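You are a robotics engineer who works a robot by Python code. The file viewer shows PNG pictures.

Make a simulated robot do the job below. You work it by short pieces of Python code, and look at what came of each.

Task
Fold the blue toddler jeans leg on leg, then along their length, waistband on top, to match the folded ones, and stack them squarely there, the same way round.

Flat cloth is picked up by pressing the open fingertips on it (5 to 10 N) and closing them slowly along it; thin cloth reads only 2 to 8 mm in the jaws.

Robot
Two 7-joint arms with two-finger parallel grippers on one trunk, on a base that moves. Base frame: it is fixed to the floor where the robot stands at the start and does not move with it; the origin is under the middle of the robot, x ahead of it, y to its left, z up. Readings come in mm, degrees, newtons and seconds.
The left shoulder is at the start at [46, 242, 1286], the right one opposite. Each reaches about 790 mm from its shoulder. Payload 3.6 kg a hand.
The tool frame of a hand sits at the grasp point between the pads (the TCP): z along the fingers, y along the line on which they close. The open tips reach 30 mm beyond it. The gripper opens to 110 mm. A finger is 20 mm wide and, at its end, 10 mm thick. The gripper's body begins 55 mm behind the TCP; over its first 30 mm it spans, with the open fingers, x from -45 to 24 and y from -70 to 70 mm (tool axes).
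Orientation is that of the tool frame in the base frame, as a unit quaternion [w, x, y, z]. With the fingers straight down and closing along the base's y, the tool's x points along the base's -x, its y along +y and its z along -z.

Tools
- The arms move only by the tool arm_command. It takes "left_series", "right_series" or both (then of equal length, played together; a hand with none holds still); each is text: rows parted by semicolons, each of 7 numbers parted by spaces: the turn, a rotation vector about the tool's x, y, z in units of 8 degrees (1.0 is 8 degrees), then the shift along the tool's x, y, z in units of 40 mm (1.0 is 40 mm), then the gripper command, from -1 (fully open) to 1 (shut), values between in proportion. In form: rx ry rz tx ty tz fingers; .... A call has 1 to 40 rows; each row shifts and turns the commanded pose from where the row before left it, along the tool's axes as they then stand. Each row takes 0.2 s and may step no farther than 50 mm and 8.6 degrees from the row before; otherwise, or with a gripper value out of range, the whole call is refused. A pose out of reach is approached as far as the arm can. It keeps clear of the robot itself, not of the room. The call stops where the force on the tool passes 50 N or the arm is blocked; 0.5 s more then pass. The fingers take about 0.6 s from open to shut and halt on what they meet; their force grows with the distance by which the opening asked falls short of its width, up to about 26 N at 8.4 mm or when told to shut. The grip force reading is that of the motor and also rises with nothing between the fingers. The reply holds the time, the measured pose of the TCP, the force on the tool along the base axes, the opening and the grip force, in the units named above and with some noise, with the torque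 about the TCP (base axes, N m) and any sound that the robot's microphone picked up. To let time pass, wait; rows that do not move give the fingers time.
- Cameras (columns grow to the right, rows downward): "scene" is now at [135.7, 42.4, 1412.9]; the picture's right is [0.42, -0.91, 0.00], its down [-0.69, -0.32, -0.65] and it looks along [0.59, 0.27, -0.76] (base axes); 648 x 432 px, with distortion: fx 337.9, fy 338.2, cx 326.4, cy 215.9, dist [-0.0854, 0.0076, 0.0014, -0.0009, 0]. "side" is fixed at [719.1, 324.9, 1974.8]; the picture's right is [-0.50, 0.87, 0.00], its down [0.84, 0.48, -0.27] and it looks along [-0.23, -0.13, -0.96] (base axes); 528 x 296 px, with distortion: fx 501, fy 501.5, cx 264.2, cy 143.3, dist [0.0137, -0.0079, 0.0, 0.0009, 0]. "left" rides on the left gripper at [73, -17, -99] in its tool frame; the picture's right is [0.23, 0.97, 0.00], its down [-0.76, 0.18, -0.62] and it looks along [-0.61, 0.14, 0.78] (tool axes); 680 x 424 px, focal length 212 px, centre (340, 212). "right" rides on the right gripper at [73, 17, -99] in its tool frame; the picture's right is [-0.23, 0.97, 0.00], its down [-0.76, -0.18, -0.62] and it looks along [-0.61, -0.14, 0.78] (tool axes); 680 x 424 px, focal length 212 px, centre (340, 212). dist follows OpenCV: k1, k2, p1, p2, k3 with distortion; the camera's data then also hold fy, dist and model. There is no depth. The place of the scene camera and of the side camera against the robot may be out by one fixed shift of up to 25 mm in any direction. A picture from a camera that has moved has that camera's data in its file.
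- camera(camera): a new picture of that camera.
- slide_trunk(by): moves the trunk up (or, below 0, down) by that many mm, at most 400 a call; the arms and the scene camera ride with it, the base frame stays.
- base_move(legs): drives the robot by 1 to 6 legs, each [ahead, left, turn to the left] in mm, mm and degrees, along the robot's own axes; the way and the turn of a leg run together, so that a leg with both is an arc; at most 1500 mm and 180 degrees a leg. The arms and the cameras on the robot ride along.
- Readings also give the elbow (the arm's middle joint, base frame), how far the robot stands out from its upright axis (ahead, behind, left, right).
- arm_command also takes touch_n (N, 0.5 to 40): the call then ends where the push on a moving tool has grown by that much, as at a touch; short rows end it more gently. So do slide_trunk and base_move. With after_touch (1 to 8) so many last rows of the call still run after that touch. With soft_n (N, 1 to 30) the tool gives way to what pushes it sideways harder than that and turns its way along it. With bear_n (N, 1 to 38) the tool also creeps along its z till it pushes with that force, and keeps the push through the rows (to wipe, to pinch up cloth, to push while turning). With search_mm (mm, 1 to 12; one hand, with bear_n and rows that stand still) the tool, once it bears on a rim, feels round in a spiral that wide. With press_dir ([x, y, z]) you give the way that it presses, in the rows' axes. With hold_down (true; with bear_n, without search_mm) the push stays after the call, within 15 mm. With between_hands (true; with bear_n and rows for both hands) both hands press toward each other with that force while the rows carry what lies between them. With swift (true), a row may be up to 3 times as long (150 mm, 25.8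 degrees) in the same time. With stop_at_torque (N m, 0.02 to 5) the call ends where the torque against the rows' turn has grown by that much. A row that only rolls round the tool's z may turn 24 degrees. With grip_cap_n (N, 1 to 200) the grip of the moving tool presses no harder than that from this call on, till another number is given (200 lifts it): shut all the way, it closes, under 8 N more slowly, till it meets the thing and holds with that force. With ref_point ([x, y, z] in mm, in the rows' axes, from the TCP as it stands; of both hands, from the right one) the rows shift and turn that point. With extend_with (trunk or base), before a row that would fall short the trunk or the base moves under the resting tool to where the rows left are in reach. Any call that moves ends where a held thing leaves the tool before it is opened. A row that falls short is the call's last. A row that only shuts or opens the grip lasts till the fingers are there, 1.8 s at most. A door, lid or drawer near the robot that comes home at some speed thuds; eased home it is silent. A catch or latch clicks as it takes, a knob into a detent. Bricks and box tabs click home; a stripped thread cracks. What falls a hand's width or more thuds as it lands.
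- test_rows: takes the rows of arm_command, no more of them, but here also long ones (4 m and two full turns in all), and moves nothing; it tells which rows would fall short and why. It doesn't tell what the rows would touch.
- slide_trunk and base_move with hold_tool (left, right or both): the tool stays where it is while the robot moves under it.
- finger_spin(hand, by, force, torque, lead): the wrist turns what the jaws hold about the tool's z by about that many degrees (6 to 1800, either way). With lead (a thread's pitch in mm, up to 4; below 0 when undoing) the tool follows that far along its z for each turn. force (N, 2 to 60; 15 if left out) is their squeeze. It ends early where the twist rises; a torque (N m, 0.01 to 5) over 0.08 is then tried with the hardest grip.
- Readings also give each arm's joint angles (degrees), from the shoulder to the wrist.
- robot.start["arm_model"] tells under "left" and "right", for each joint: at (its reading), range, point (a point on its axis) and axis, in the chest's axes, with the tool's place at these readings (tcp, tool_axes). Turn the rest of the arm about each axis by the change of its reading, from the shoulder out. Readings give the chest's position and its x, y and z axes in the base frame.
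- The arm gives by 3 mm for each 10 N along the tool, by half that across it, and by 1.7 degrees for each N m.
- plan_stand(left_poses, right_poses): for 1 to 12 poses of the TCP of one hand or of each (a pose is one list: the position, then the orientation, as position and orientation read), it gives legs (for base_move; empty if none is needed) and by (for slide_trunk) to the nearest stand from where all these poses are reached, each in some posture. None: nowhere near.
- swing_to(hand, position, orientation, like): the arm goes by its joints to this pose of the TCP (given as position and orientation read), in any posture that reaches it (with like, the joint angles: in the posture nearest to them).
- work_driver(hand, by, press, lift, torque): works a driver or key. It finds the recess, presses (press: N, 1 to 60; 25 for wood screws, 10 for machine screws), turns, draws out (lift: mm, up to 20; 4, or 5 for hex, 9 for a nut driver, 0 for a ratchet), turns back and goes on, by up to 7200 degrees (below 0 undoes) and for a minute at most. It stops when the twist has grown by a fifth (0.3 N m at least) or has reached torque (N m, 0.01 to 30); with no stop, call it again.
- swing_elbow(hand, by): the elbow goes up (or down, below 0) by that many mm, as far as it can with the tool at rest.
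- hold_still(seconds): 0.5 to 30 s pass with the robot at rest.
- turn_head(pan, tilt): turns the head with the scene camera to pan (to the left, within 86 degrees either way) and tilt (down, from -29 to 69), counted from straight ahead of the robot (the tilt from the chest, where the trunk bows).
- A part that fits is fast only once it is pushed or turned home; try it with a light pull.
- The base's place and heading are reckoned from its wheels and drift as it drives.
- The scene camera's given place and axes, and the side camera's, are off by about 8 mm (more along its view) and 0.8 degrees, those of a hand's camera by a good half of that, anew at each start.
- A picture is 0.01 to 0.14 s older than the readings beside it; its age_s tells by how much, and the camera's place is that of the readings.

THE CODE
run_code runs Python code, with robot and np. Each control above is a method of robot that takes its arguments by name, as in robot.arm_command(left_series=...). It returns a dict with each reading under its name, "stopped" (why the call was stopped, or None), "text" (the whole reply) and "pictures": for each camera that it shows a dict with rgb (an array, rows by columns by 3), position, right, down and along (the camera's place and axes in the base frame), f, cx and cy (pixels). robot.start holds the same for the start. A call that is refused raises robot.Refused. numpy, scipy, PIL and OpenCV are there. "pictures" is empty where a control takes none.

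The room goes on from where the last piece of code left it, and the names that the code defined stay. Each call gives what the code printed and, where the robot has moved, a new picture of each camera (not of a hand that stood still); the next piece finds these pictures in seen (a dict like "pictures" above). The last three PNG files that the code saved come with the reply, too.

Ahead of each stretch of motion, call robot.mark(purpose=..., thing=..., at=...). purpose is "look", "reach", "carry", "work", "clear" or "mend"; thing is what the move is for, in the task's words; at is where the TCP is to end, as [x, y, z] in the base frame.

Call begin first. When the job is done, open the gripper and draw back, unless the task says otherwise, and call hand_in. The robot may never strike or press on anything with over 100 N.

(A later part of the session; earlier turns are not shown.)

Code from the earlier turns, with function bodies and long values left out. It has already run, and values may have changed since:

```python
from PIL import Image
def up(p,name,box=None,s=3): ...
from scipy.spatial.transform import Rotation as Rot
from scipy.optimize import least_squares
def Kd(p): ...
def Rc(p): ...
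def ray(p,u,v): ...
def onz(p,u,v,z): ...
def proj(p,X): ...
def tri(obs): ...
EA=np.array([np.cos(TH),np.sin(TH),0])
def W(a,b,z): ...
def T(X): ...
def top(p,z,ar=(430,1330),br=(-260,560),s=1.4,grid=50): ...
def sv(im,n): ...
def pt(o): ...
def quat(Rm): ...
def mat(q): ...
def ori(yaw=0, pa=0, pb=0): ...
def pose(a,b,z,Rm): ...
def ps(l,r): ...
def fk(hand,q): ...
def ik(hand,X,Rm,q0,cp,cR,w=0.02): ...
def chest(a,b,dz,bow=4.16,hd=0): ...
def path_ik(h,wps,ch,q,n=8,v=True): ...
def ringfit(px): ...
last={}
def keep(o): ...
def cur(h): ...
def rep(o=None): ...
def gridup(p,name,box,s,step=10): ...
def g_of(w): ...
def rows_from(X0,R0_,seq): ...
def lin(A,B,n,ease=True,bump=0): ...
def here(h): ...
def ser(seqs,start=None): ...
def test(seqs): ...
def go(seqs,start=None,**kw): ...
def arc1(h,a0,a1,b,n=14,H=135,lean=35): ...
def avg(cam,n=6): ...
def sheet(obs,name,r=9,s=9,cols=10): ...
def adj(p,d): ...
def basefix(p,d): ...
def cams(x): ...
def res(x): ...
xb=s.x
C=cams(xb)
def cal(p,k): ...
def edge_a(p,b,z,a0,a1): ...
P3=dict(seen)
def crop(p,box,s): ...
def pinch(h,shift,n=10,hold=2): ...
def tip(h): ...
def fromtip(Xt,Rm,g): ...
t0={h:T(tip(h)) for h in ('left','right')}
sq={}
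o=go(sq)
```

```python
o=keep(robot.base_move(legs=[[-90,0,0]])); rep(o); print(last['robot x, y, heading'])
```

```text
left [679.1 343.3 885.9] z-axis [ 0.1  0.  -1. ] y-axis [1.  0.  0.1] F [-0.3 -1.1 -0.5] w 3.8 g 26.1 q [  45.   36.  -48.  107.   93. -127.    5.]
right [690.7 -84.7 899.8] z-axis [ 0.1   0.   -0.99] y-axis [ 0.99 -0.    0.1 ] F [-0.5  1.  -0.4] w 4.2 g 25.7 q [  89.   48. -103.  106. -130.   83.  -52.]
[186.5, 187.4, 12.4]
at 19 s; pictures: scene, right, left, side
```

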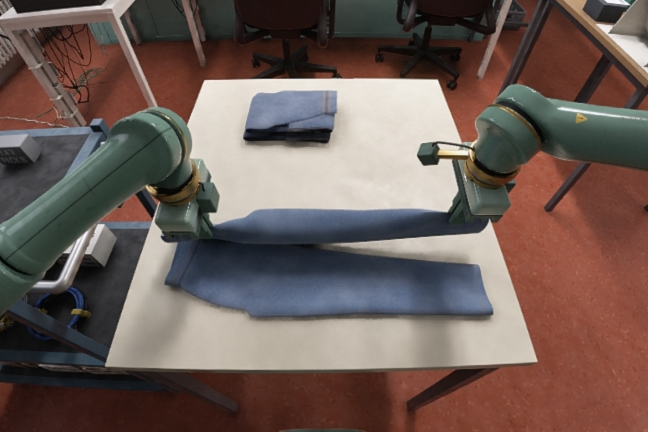

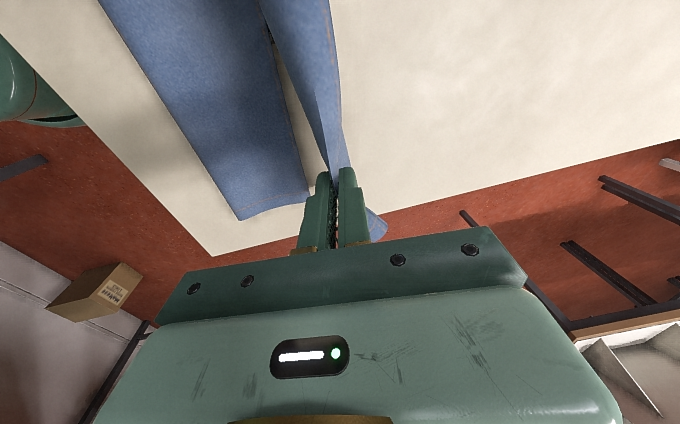

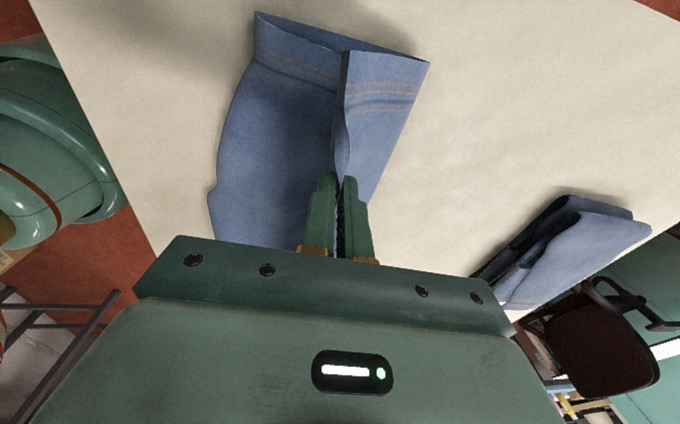

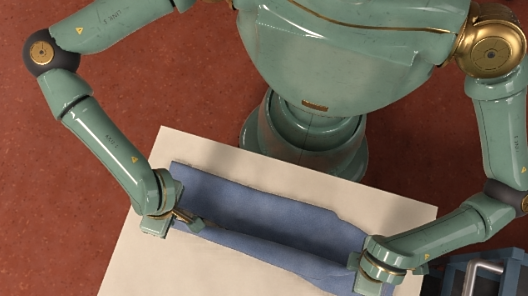

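```python
from scipy.interpolate import PchipInterpolator
def spline(pts,n):
    pts=np.array(pts,float); d=np.r_[0,np.cumsum(np.linalg.norm(np.diff(pts[:,:3],axis=0),axis=1))]
    return PchipInterpolator(d/d[-1],pts)(np.linspace(0,1,n+1)[1:])
Sc=cal(seen['scene'],'S')
print('table corners now',np.round(T(onz(Sc,105,364,769))),np.round(T(onz(Sc,536.5,360.5,769))))
print('near edge',edge_a(Sc,345,780,540,640)[0],edge_a(Sc,-85,780,520,640)[0], 'before',edge_a(C['S2'],345,780,540,640)[0],edge_a(C['S2'],-85,780,520,640)[0])
tl,tr=T(tip('left')),T(tip('right'))
pl=spline([[*tl,6],[662,344,842,18],[645,344,824,29],[633,344,806,38]],9)
pr=spline([[*tr,6],[662,-85,856,16],[632,-85,830,28],[609,-85,802,38]],9)
sq={'left':[fromtip(W(*p[:3]),ori(-90,p[3]),1) for p in pl],'right':[fromtip(W(*p[:3]),ori(-90,p[3]),1) for p in pr]}
o=test(sq)
```

```text
table corners now [479. 495. 769.] [ 480. -206.  769.]
near edge 586.5 559.0 before 585.0 559.5
right hand would fall short: row 6, 7, 8, 9 (row 6: joint 5 at its end (1 is at the shoulder); short by 13.0 mm and 3.0 degrees; another posture of the arm reaches the last pose; with extend_with the robot looks for a place from which the rows are in reach)
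at 20 s; pictures: scene, side
```

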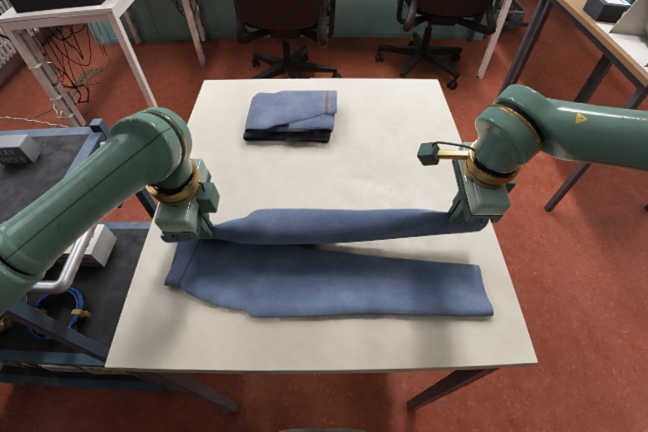

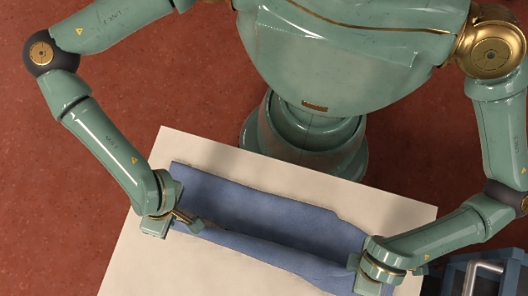

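```python
def chn(): return np.array(last['chest position']),np.array(last['chest axes']).T
def family(h,X,Rm,q0=None,zs=range(900,1260,40),ch=None):
    ch=ch or chn(); q=np.array(last[h+'_joint angles']) if q0 is None else q0
    x=ch[1].T@(X-ch[0]); r=ch[1].T@Rm
    for z in list(zs)[::-1]:
        def f(qq):
            p,o,pts=fk(h,qq); return np.r_[p-x,np.degrees(Rot.from_matrix(o@r.T).as_rotvec())*3,0.1*((ch[1]@pts[3]+ch[0])[2]-z),0.002*(qq-q)]
        s=least_squares(f,q); q=s.x; pts=fk(h,q)[2]@ch[1].T+ch[0]
        print(z,np.round(q),np.round(T(pts[3])),round(np.linalg.norm(s.fun[:6]),1))
print(T(last['right_elbow']),T(last['left_elbow']))
family('right',*cur('right')); print(); family('right',*sq['right'][-1][:2])
for ln in (20,25,30):
    pr=spline([[*tr,6],[662,-85,856,6+(ln-6)*.3],[632,-85,830,6+(ln-6)*.65],[609,-85,802,ln]],9)
    print(ln); test({'right':[fromtip(W(*p[:3]),ori(-90,p[3]),1) for p in pr]})
```

```text
[ 510.6277508  -309.74977016 1175.9       ] [ 466.03058034  548.75436052 1016.9       ]
1220 [ 101.   44. -120.  106. -120.   71.  -45.] [ 524. -297. 1220.] 0.0
1180 [  90.   47. -104.  106. -129.   82.  -51.] [ 512. -309. 1180.] 0.0
1140 [  77.   48.  -88.  106. -139.   93.  -59.] [ 499. -312. 1140.] 0.0
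1100 [  65.   47.  -72.  106. -150.  105.  -67.] [ 486. -307. 1100.] 0.0
1060 [  54.   43.  -57.  106. -162.  116.  -78.] [ 472. -293. 1060.] 0.0
1020 [  44.   37.  -42.  106. -178.  129.  -92.] [ 458. -269. 1020.] 0.0
980 [  36.   27.  -28.  106. -202.  146. -114.] [ 444. -227.  980.] 0.0
940 [  30.   10.  -11.  106. -254.  180. -164.] [ 429. -149.  943.] 0.1
900 [  30.   10.  -11.  106. -256.  180. -165.] [ 428. -145.  942.] 0.8

1220 [ 103.   20. -165.  130. -201.   83.   41.] [ 580. -198. 1220.] 0.0
1180 [  95.   38. -150.  130. -202.   84.   18.] [ 535. -280. 1180.] 0.0
1140 [  82.   50. -133.  130. -203.   84.    1.] [ 488. -323. 1140.] 0.0
1100 [  64.   57. -111.  130. -204.   85.  -14.] [ 439. -344. 1100.] 0.0
1060 [  41.   58.  -85.  130. -204.   85.  -28.] [ 389. -349. 1060.] 0.0
1020 [  19.   54.  -59.  130. -205.   85.  -42.] [ 338. -337. 1020.] 0.0
980 [   2.   45.  -38.  130. -206.   85.  -58.] [ 285. -305.  980.] 0.0
940 [  -9.   29.  -21.  130. -206.   84.  -79.] [ 230. -238.  940.] 0.0
900 [ -15.    2.   -4.  130. -206.   83. -110.] [ 191. -105.  916.] 0.1
20
every row is in reach
25
right hand would fall short: row 8, 9 (row 8: joint 3, 5 at its end (1 is at the shoulder); short by 7.0 mm and 1.0 degrees; another posture of the arm reaches the last pose; with extend_with the robot looks for a place from which the rows are in reach)
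30
right hand would fall short: row 7, 8, 9 (row 7: joint 3, 5 at its end (1 is at the shoulder); short by 7.0 mm and 2.0 degrees; another posture of the arm reaches the last pose; with extend_with the robot looks for a place from which the rows are in reach)
at 20 s; pictures: scene, side
```

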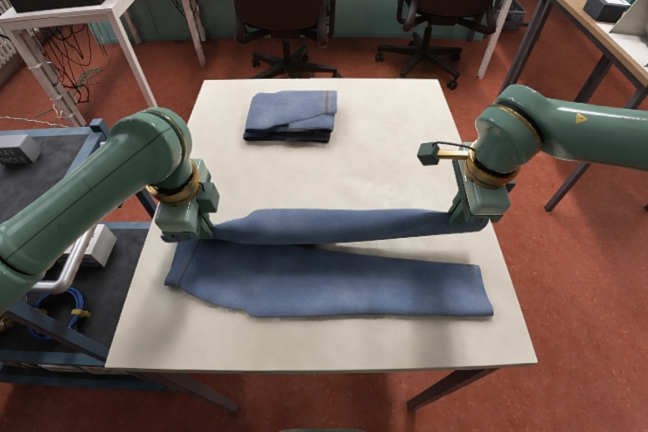

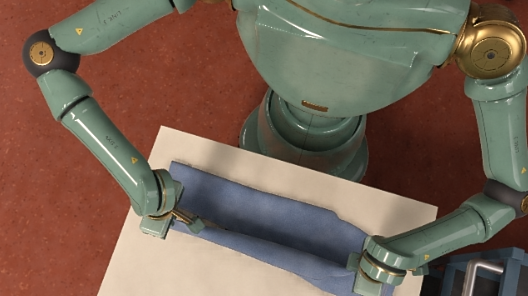

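```python
pl=spline([[*tl,6],[662,344,842,16],[645,344,824,26],[633,344,806,34]],9)
pr=spline([[*tr,6],[662,-85,856,10],[632,-85,830,15],[609,-85,802,20]],9)
sq={'left':[fromtip(W(*p[:3]),ori(-90,p[3]),1) for p in pl],'right':[fromtip(W(*p[:3]),ori(-90,p[3]),1) for p in pr]}
o=go(sq); print(T(tip('left')),T(tip('right')))
```

```text
left [616.4 343.8 830.6] z-axis [ 0.56  0.   -0.83] y-axis [ 0.83 -0.01  0.56] F [-0.5 -0.8  0. ] w 3.8 g 25.6 q [ 18.  44. -51. 127.  34. -94.  -0.]
right [601.1 -84.9 830. ] z-axis [ 0.34  0.   -0.94] y-axis [0.94 0.   0.34] F [ 0.3  0.3 -0.4] w 4.2 g 26.1 q [ 104.   39. -147.  126. -164.   60.    8.]
[633.22382699 343.82914863 805.73087279] [611.16236318 -84.78413784 801.75096494]
at 23 s; pictures: scene, right, left, side
```

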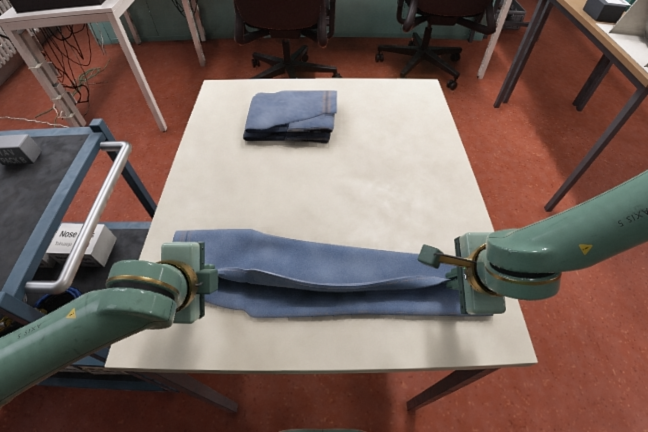

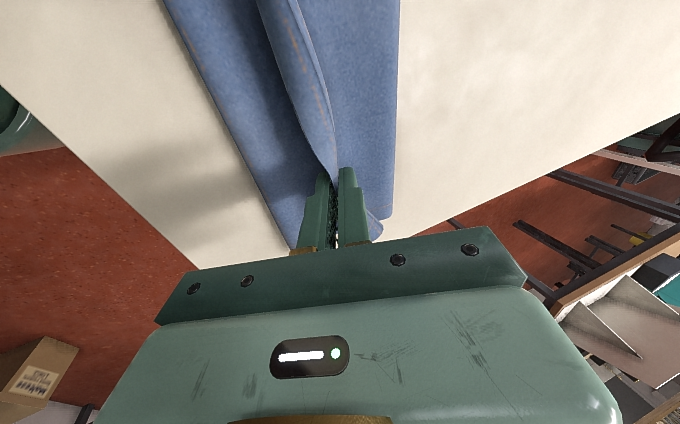

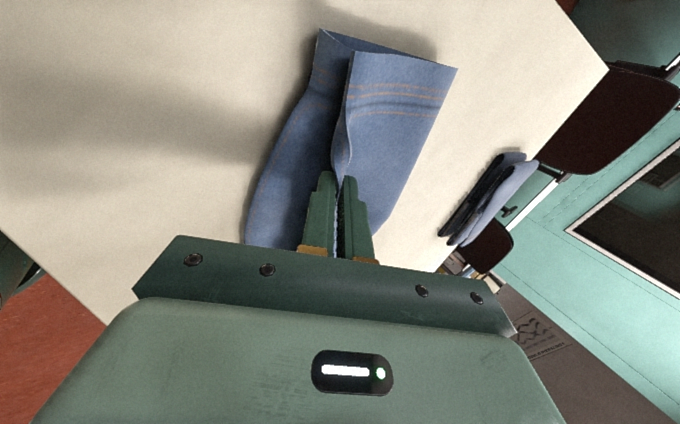

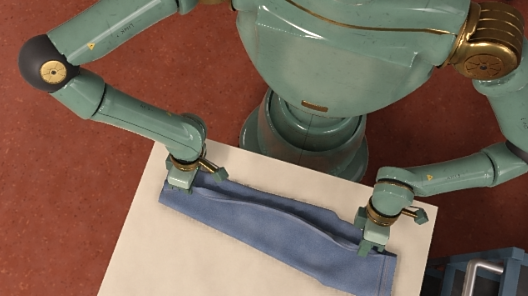

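```python
P4=dict(seen)
def views(P,z=790,ar=(500,800),br=(-200,480),s=2.2):
    return np.vstack([top(cal(P['scene'],'S'),z,ar,br,s),top(basefix(cal(P['side'],'D'),xb[24:27]),z,ar,br,s)])
sv(views(P4),'a.png')
sv(np.hstack([crop(P4['left'],(220,10,480,270),3.3),crop(P4['right'],(170,10,430,270),3.3)]),'b.png')
```

```text
at 23 s; pictures: a.png, b.png
```

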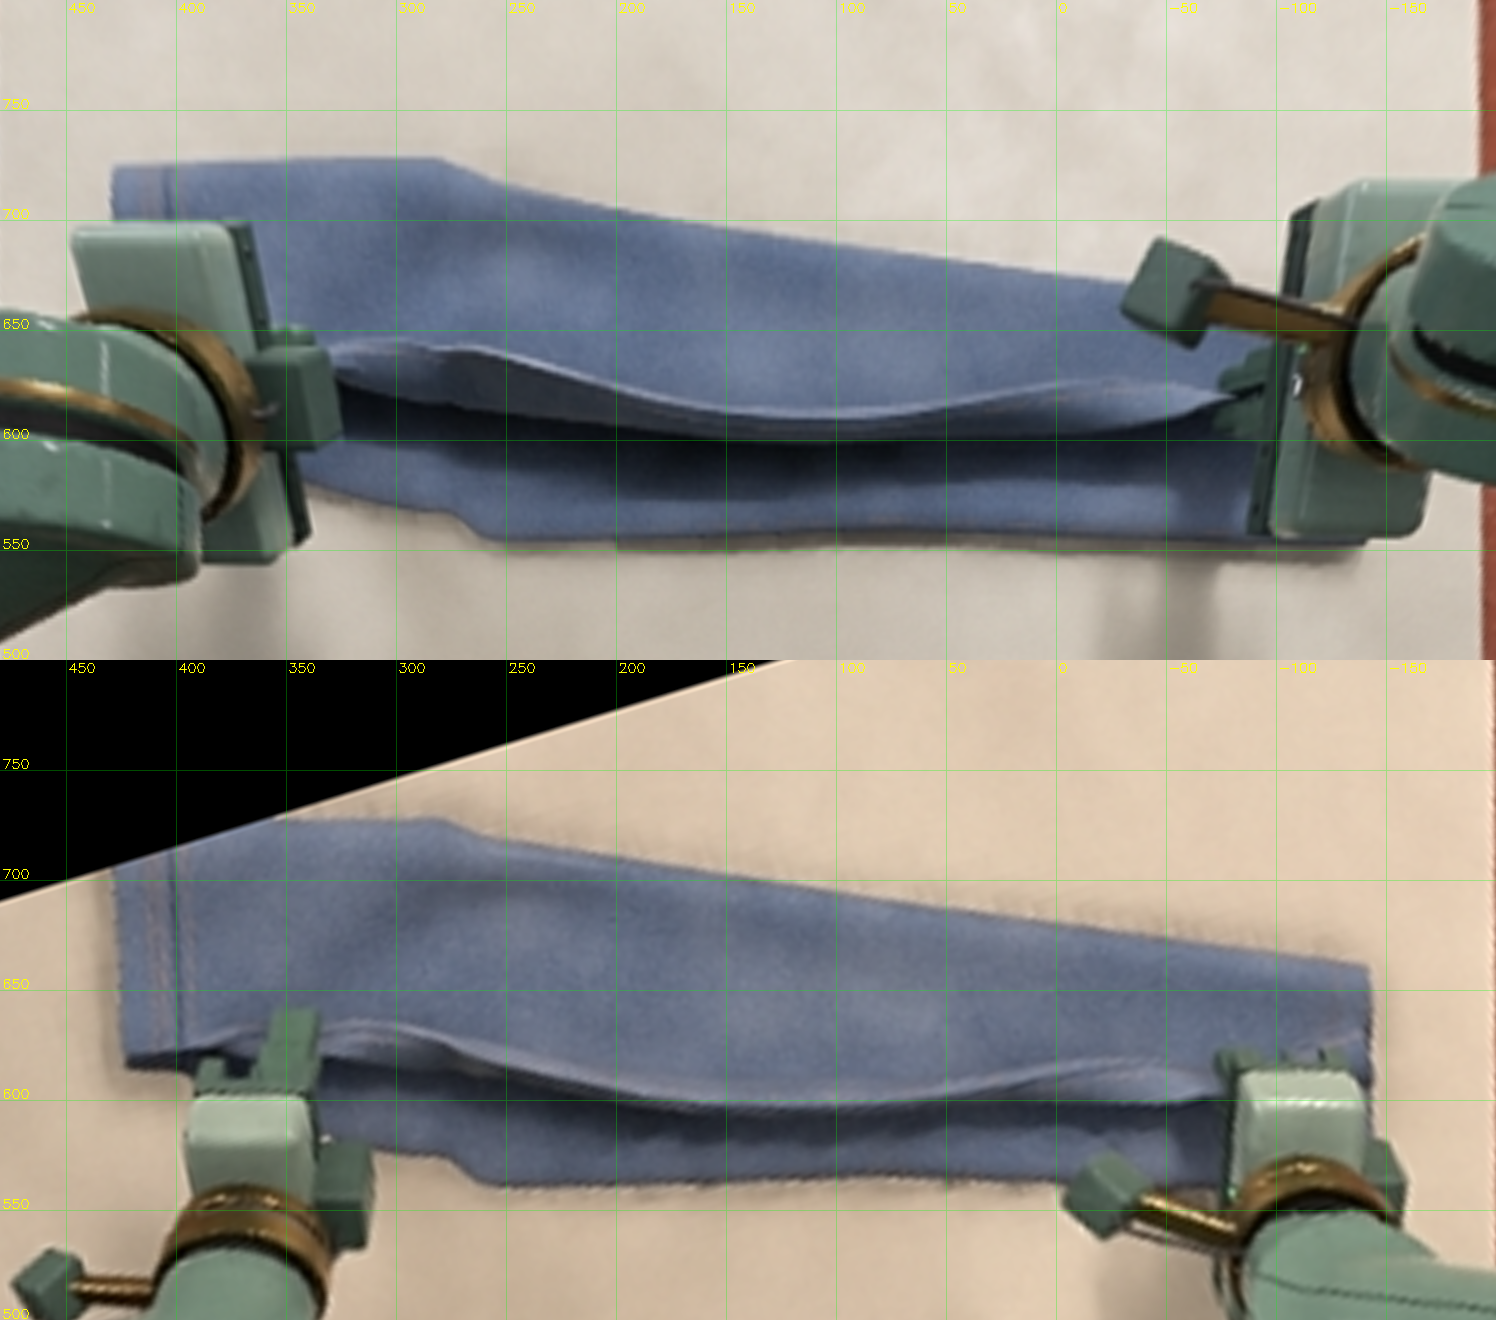

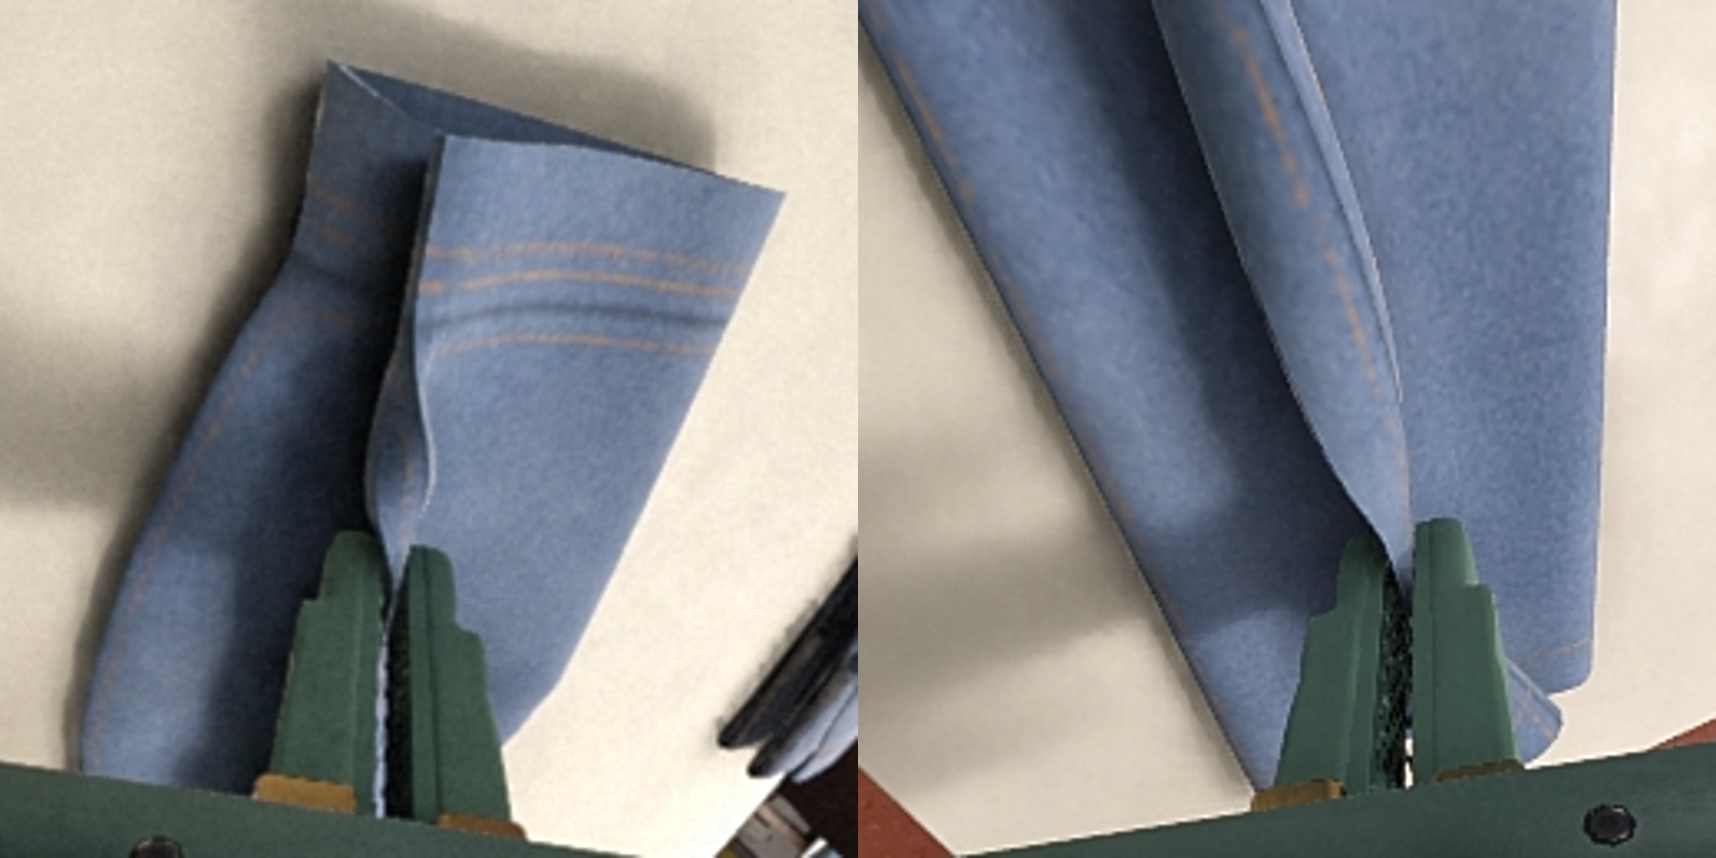

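```python
sq={}
for h,(a,b,z,l0,l1) in {'left':(625,344,800,32,14),'right':(600,-85,796,15,8)}.items():
    A=fromtip(W(a,b,z),ori(-90,l0),1)
    B=fromtip(W(a-22,b,z+8),ori(-90,l1),g_of(46))
    Cc=fromtip(W(a-62,b,z+22),ori(-90,l1-6),g_of(52))
    sq[h]=lin(here(h),A,3)+lin(A,B,5,ease=False)+lin(B,Cc,4,ease=False)
o=robot.test_rows(**ser(sq)); print(o['text'])
if 'every row' in o['text']:
    o=go({h:sq[h][:3] for h in sq})
    robot.mark(purpose='clear',thing='far leg of the blue toddler jeans',at=[float(x) for x in sq['left'][-1][0]])
    o=go({h:sq[h][3:] for h in sq})
```

```text
every row is in reach
left [609.1 345.3 825. ] z-axis [ 0.53 -0.   -0.85] y-axis [0.85 0.01 0.53] F [-0.2 -1.2  0.2] w 3.8 g 26.1 q [ 18.  44. -51. 127.  36. -95.   0.]
right [591.1 -84.5 824.7] z-axis [ 0.26  0.   -0.96] y-axis [ 0.96 -0.    0.26] F [0.3 0.8 0.1] w 4.2 g 25.6 q [ 101.   42. -143.  125. -158.   60.    0.]
left [558.8 343.6 851.8] z-axis [ 0.14  0.   -0.99] y-axis [ 0.99 -0.    0.14] F [ 0.1 -0.1  0.1] w 51.7 g 0.1 q [  26.   44.  -48.  131.   80. -124.   14.]
right [536.5 -85.4 848.4] z-axis [ 0.03 -0.   -1.  ] y-axis [ 1.   -0.    0.03] F [-0.4  0.2  0.1] w 52.1 g 0.0 q [  97.   50. -132.  131. -142.   70.  -20.]
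at 26 s; pictures: scene, right, left, side
```

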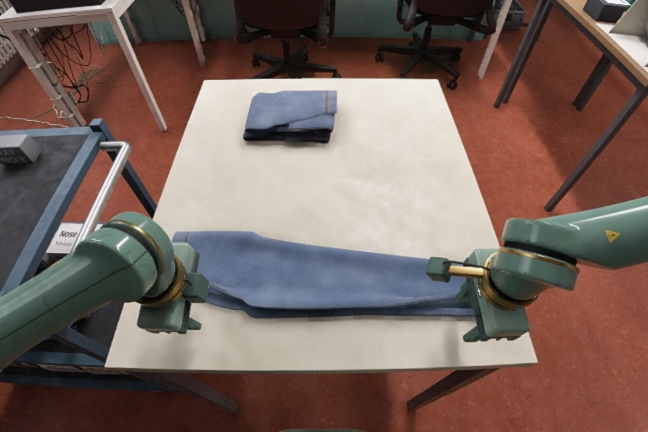

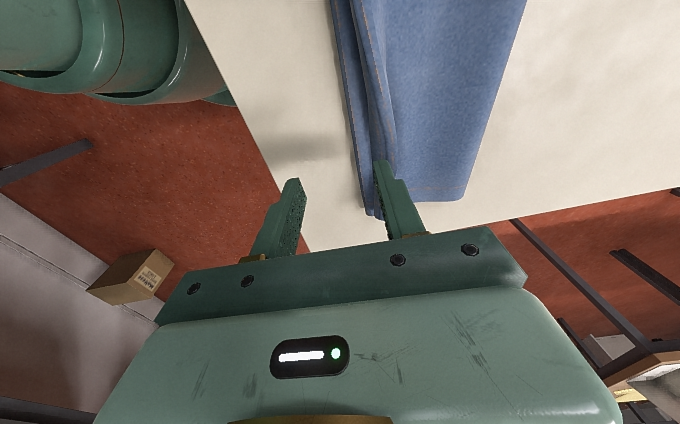

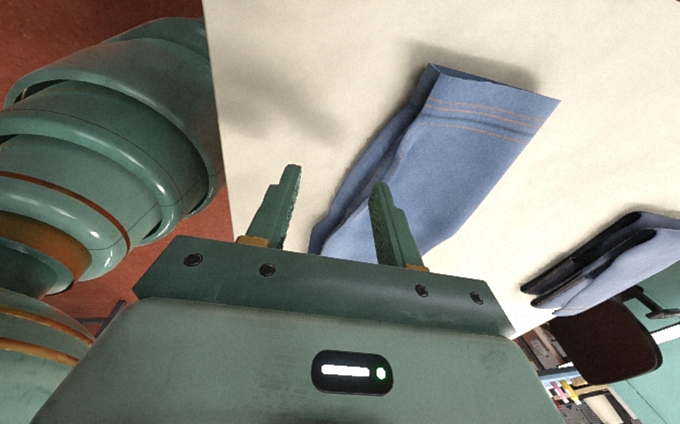

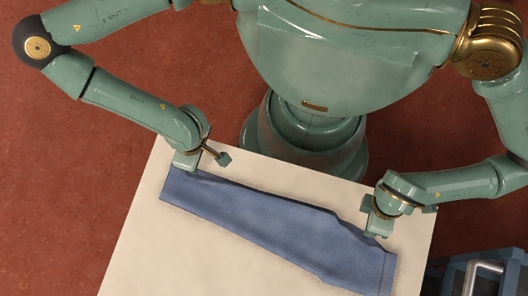

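```python
P5=dict(seen)
for c in ('scene','side','left','right'): P5[c]=avg(c,3)
sv(views(P5),'a.png')
sv(np.hstack([crop(P5['left'],(290,40,570,280),3.2),crop(P5['right'],(290,0,570,240),3.2)]),'b.png')
up(P5['scene'],'c.png',(140,210,520,350),4.5)
```

```text
at 26 s; pictures: a.png, b.png, c.png
```

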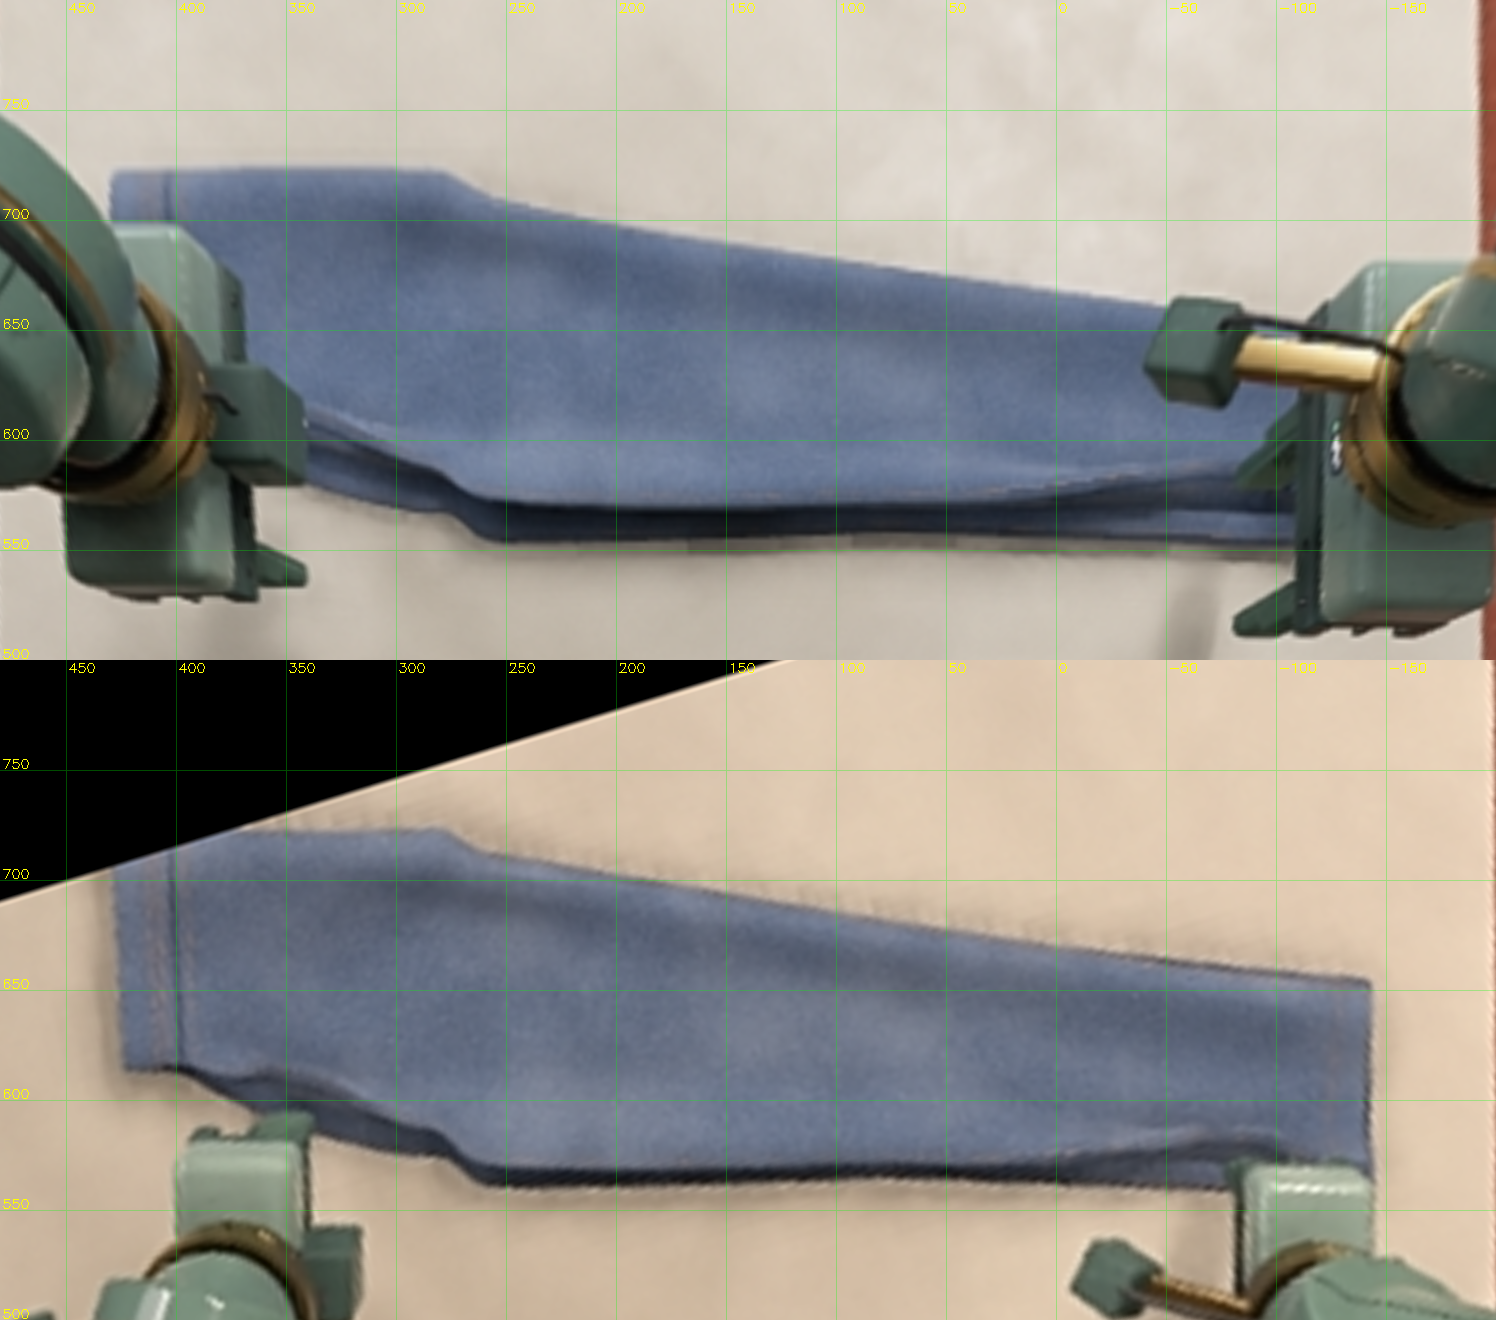

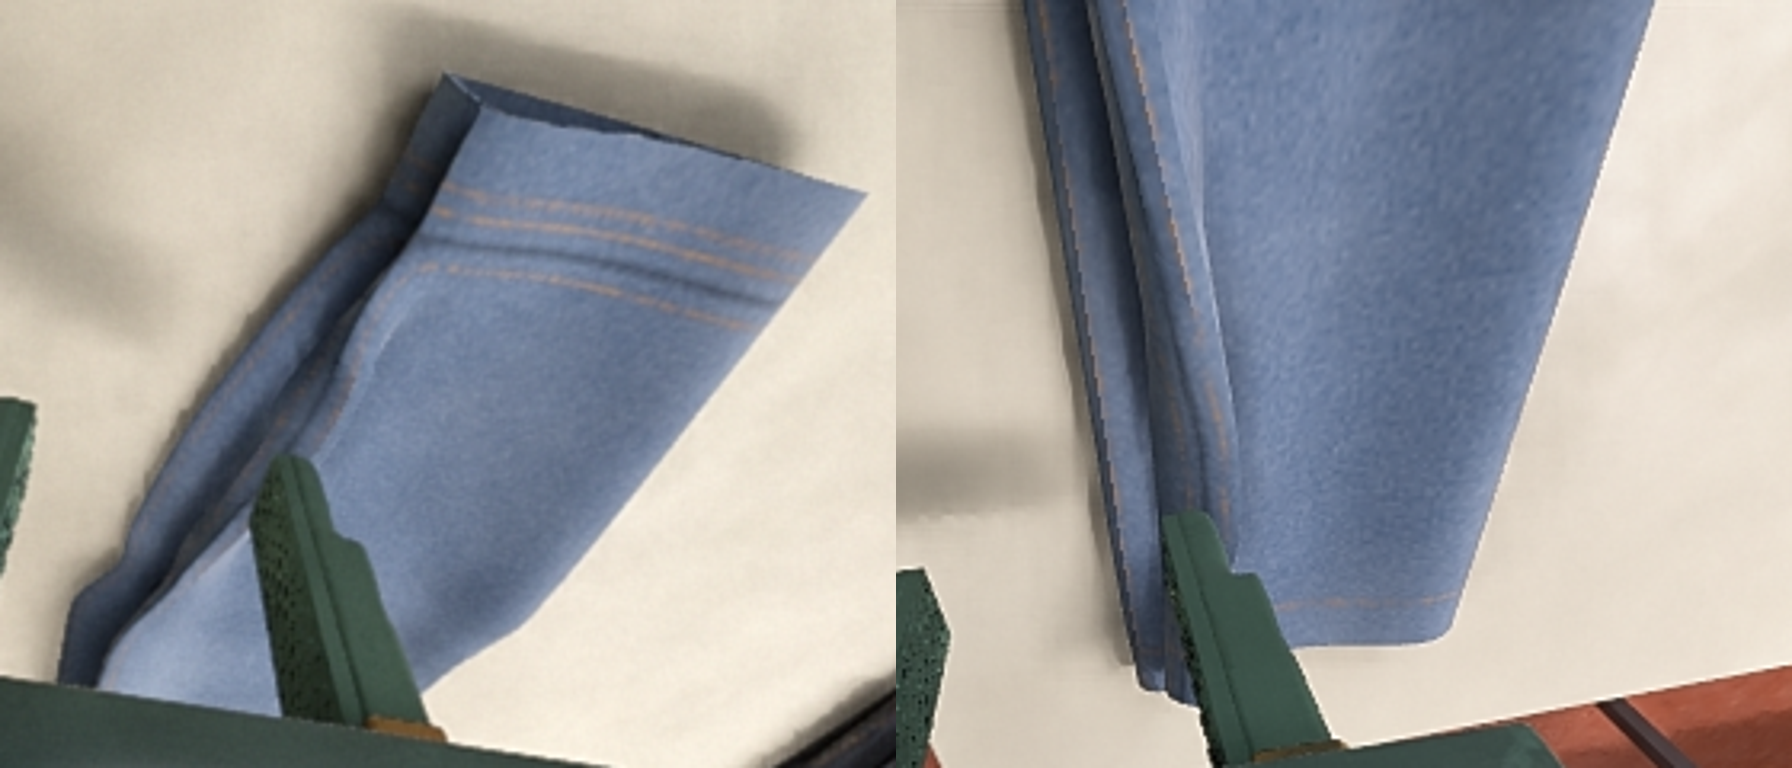

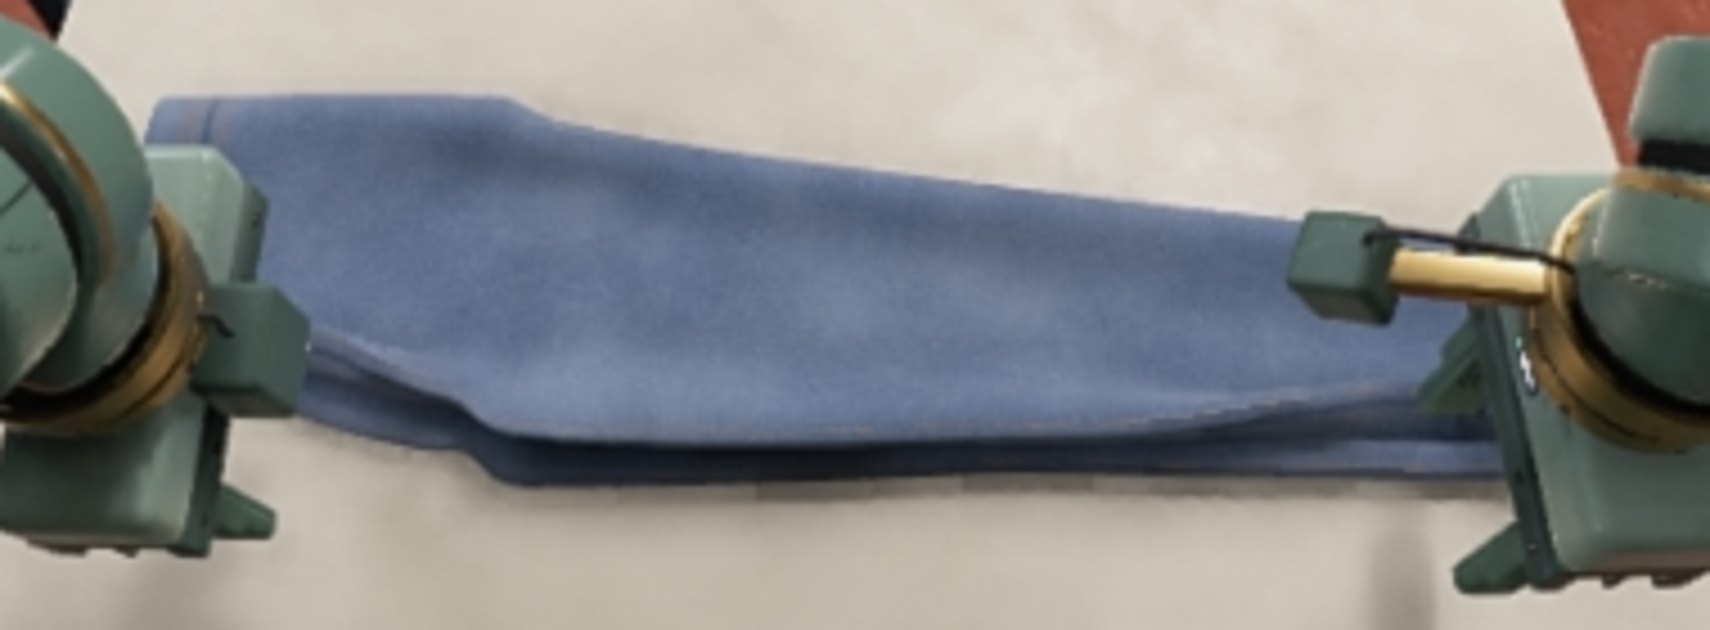

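```python
sq={}
for h,(a0,a1,b,z) in {'left':(634,580,340,793),'right':(608,556,-75,790)}.items():
    X=T(cur(h)[0]); w=72
    pts=spline([[X[0],X[1],X[2],52],[a0-w/2-18,(X[1]+b)/2,X[2]+4,66],[a0-w/2,b,z+30+14,w],[a0-w/2-3,b,z+30,w]],6)
    pts=np.vstack([pts,spline([pts[-1],[(a0+a1)/2-w/2,b,z+30,w],[a1-w/2,b,z+30,w]],6),[[a1-w/2-6,b,z+30+14,w],[a1-w/2-4,b,z+30+34,w]]])
    l0=8 if h=='left' else 2
    sq[h]=[(W(*p[:3]),ori(-90,l0*max(0,1-(i+1)/5)),g_of(p[3])) for i,p in enumerate(pts)]
o=robot.test_rows(**ser(sq)); print(o['text'])
if 'every row' in o['text']:
    robot.mark(purpose='work',thing='smooth the outer edge of the blue toddler jeans',at=[float(x) for x in sq['left'][-3][0]])
    o=go(sq)
    P6={c:robot.camera(camera=c)['pictures'][c] for c in ('scene','side','left','right')}
    sv(views(P6),'a.png')
    sv(np.hstack([crop(P6['left'],(290,40,570,280),3.2),crop(P6['right'],(290,0,570,240),3.2)]),'b.png')
```

```text
every row is in reach
left [539.7 340.  857.2] z-axis [ 0. -0. -1.] y-axis [ 1. -0.  0.] F [ 0.2 -0.4 -0.2] w 71.8 g 0.0 q [  29.   44.  -50.  130.   93. -130.   20.]
right [515.9 -75.  853.9] z-axis [-0. -0. -1.] y-axis [ 1. -0. -0.] F [ 0.3  0.2 -0.2] w 72.2 g 0.0 q [  96.   50. -131.  134. -142.   73.  -18.]
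at 30 s; pictures: scene, right, left, side, a.png, b.png
```

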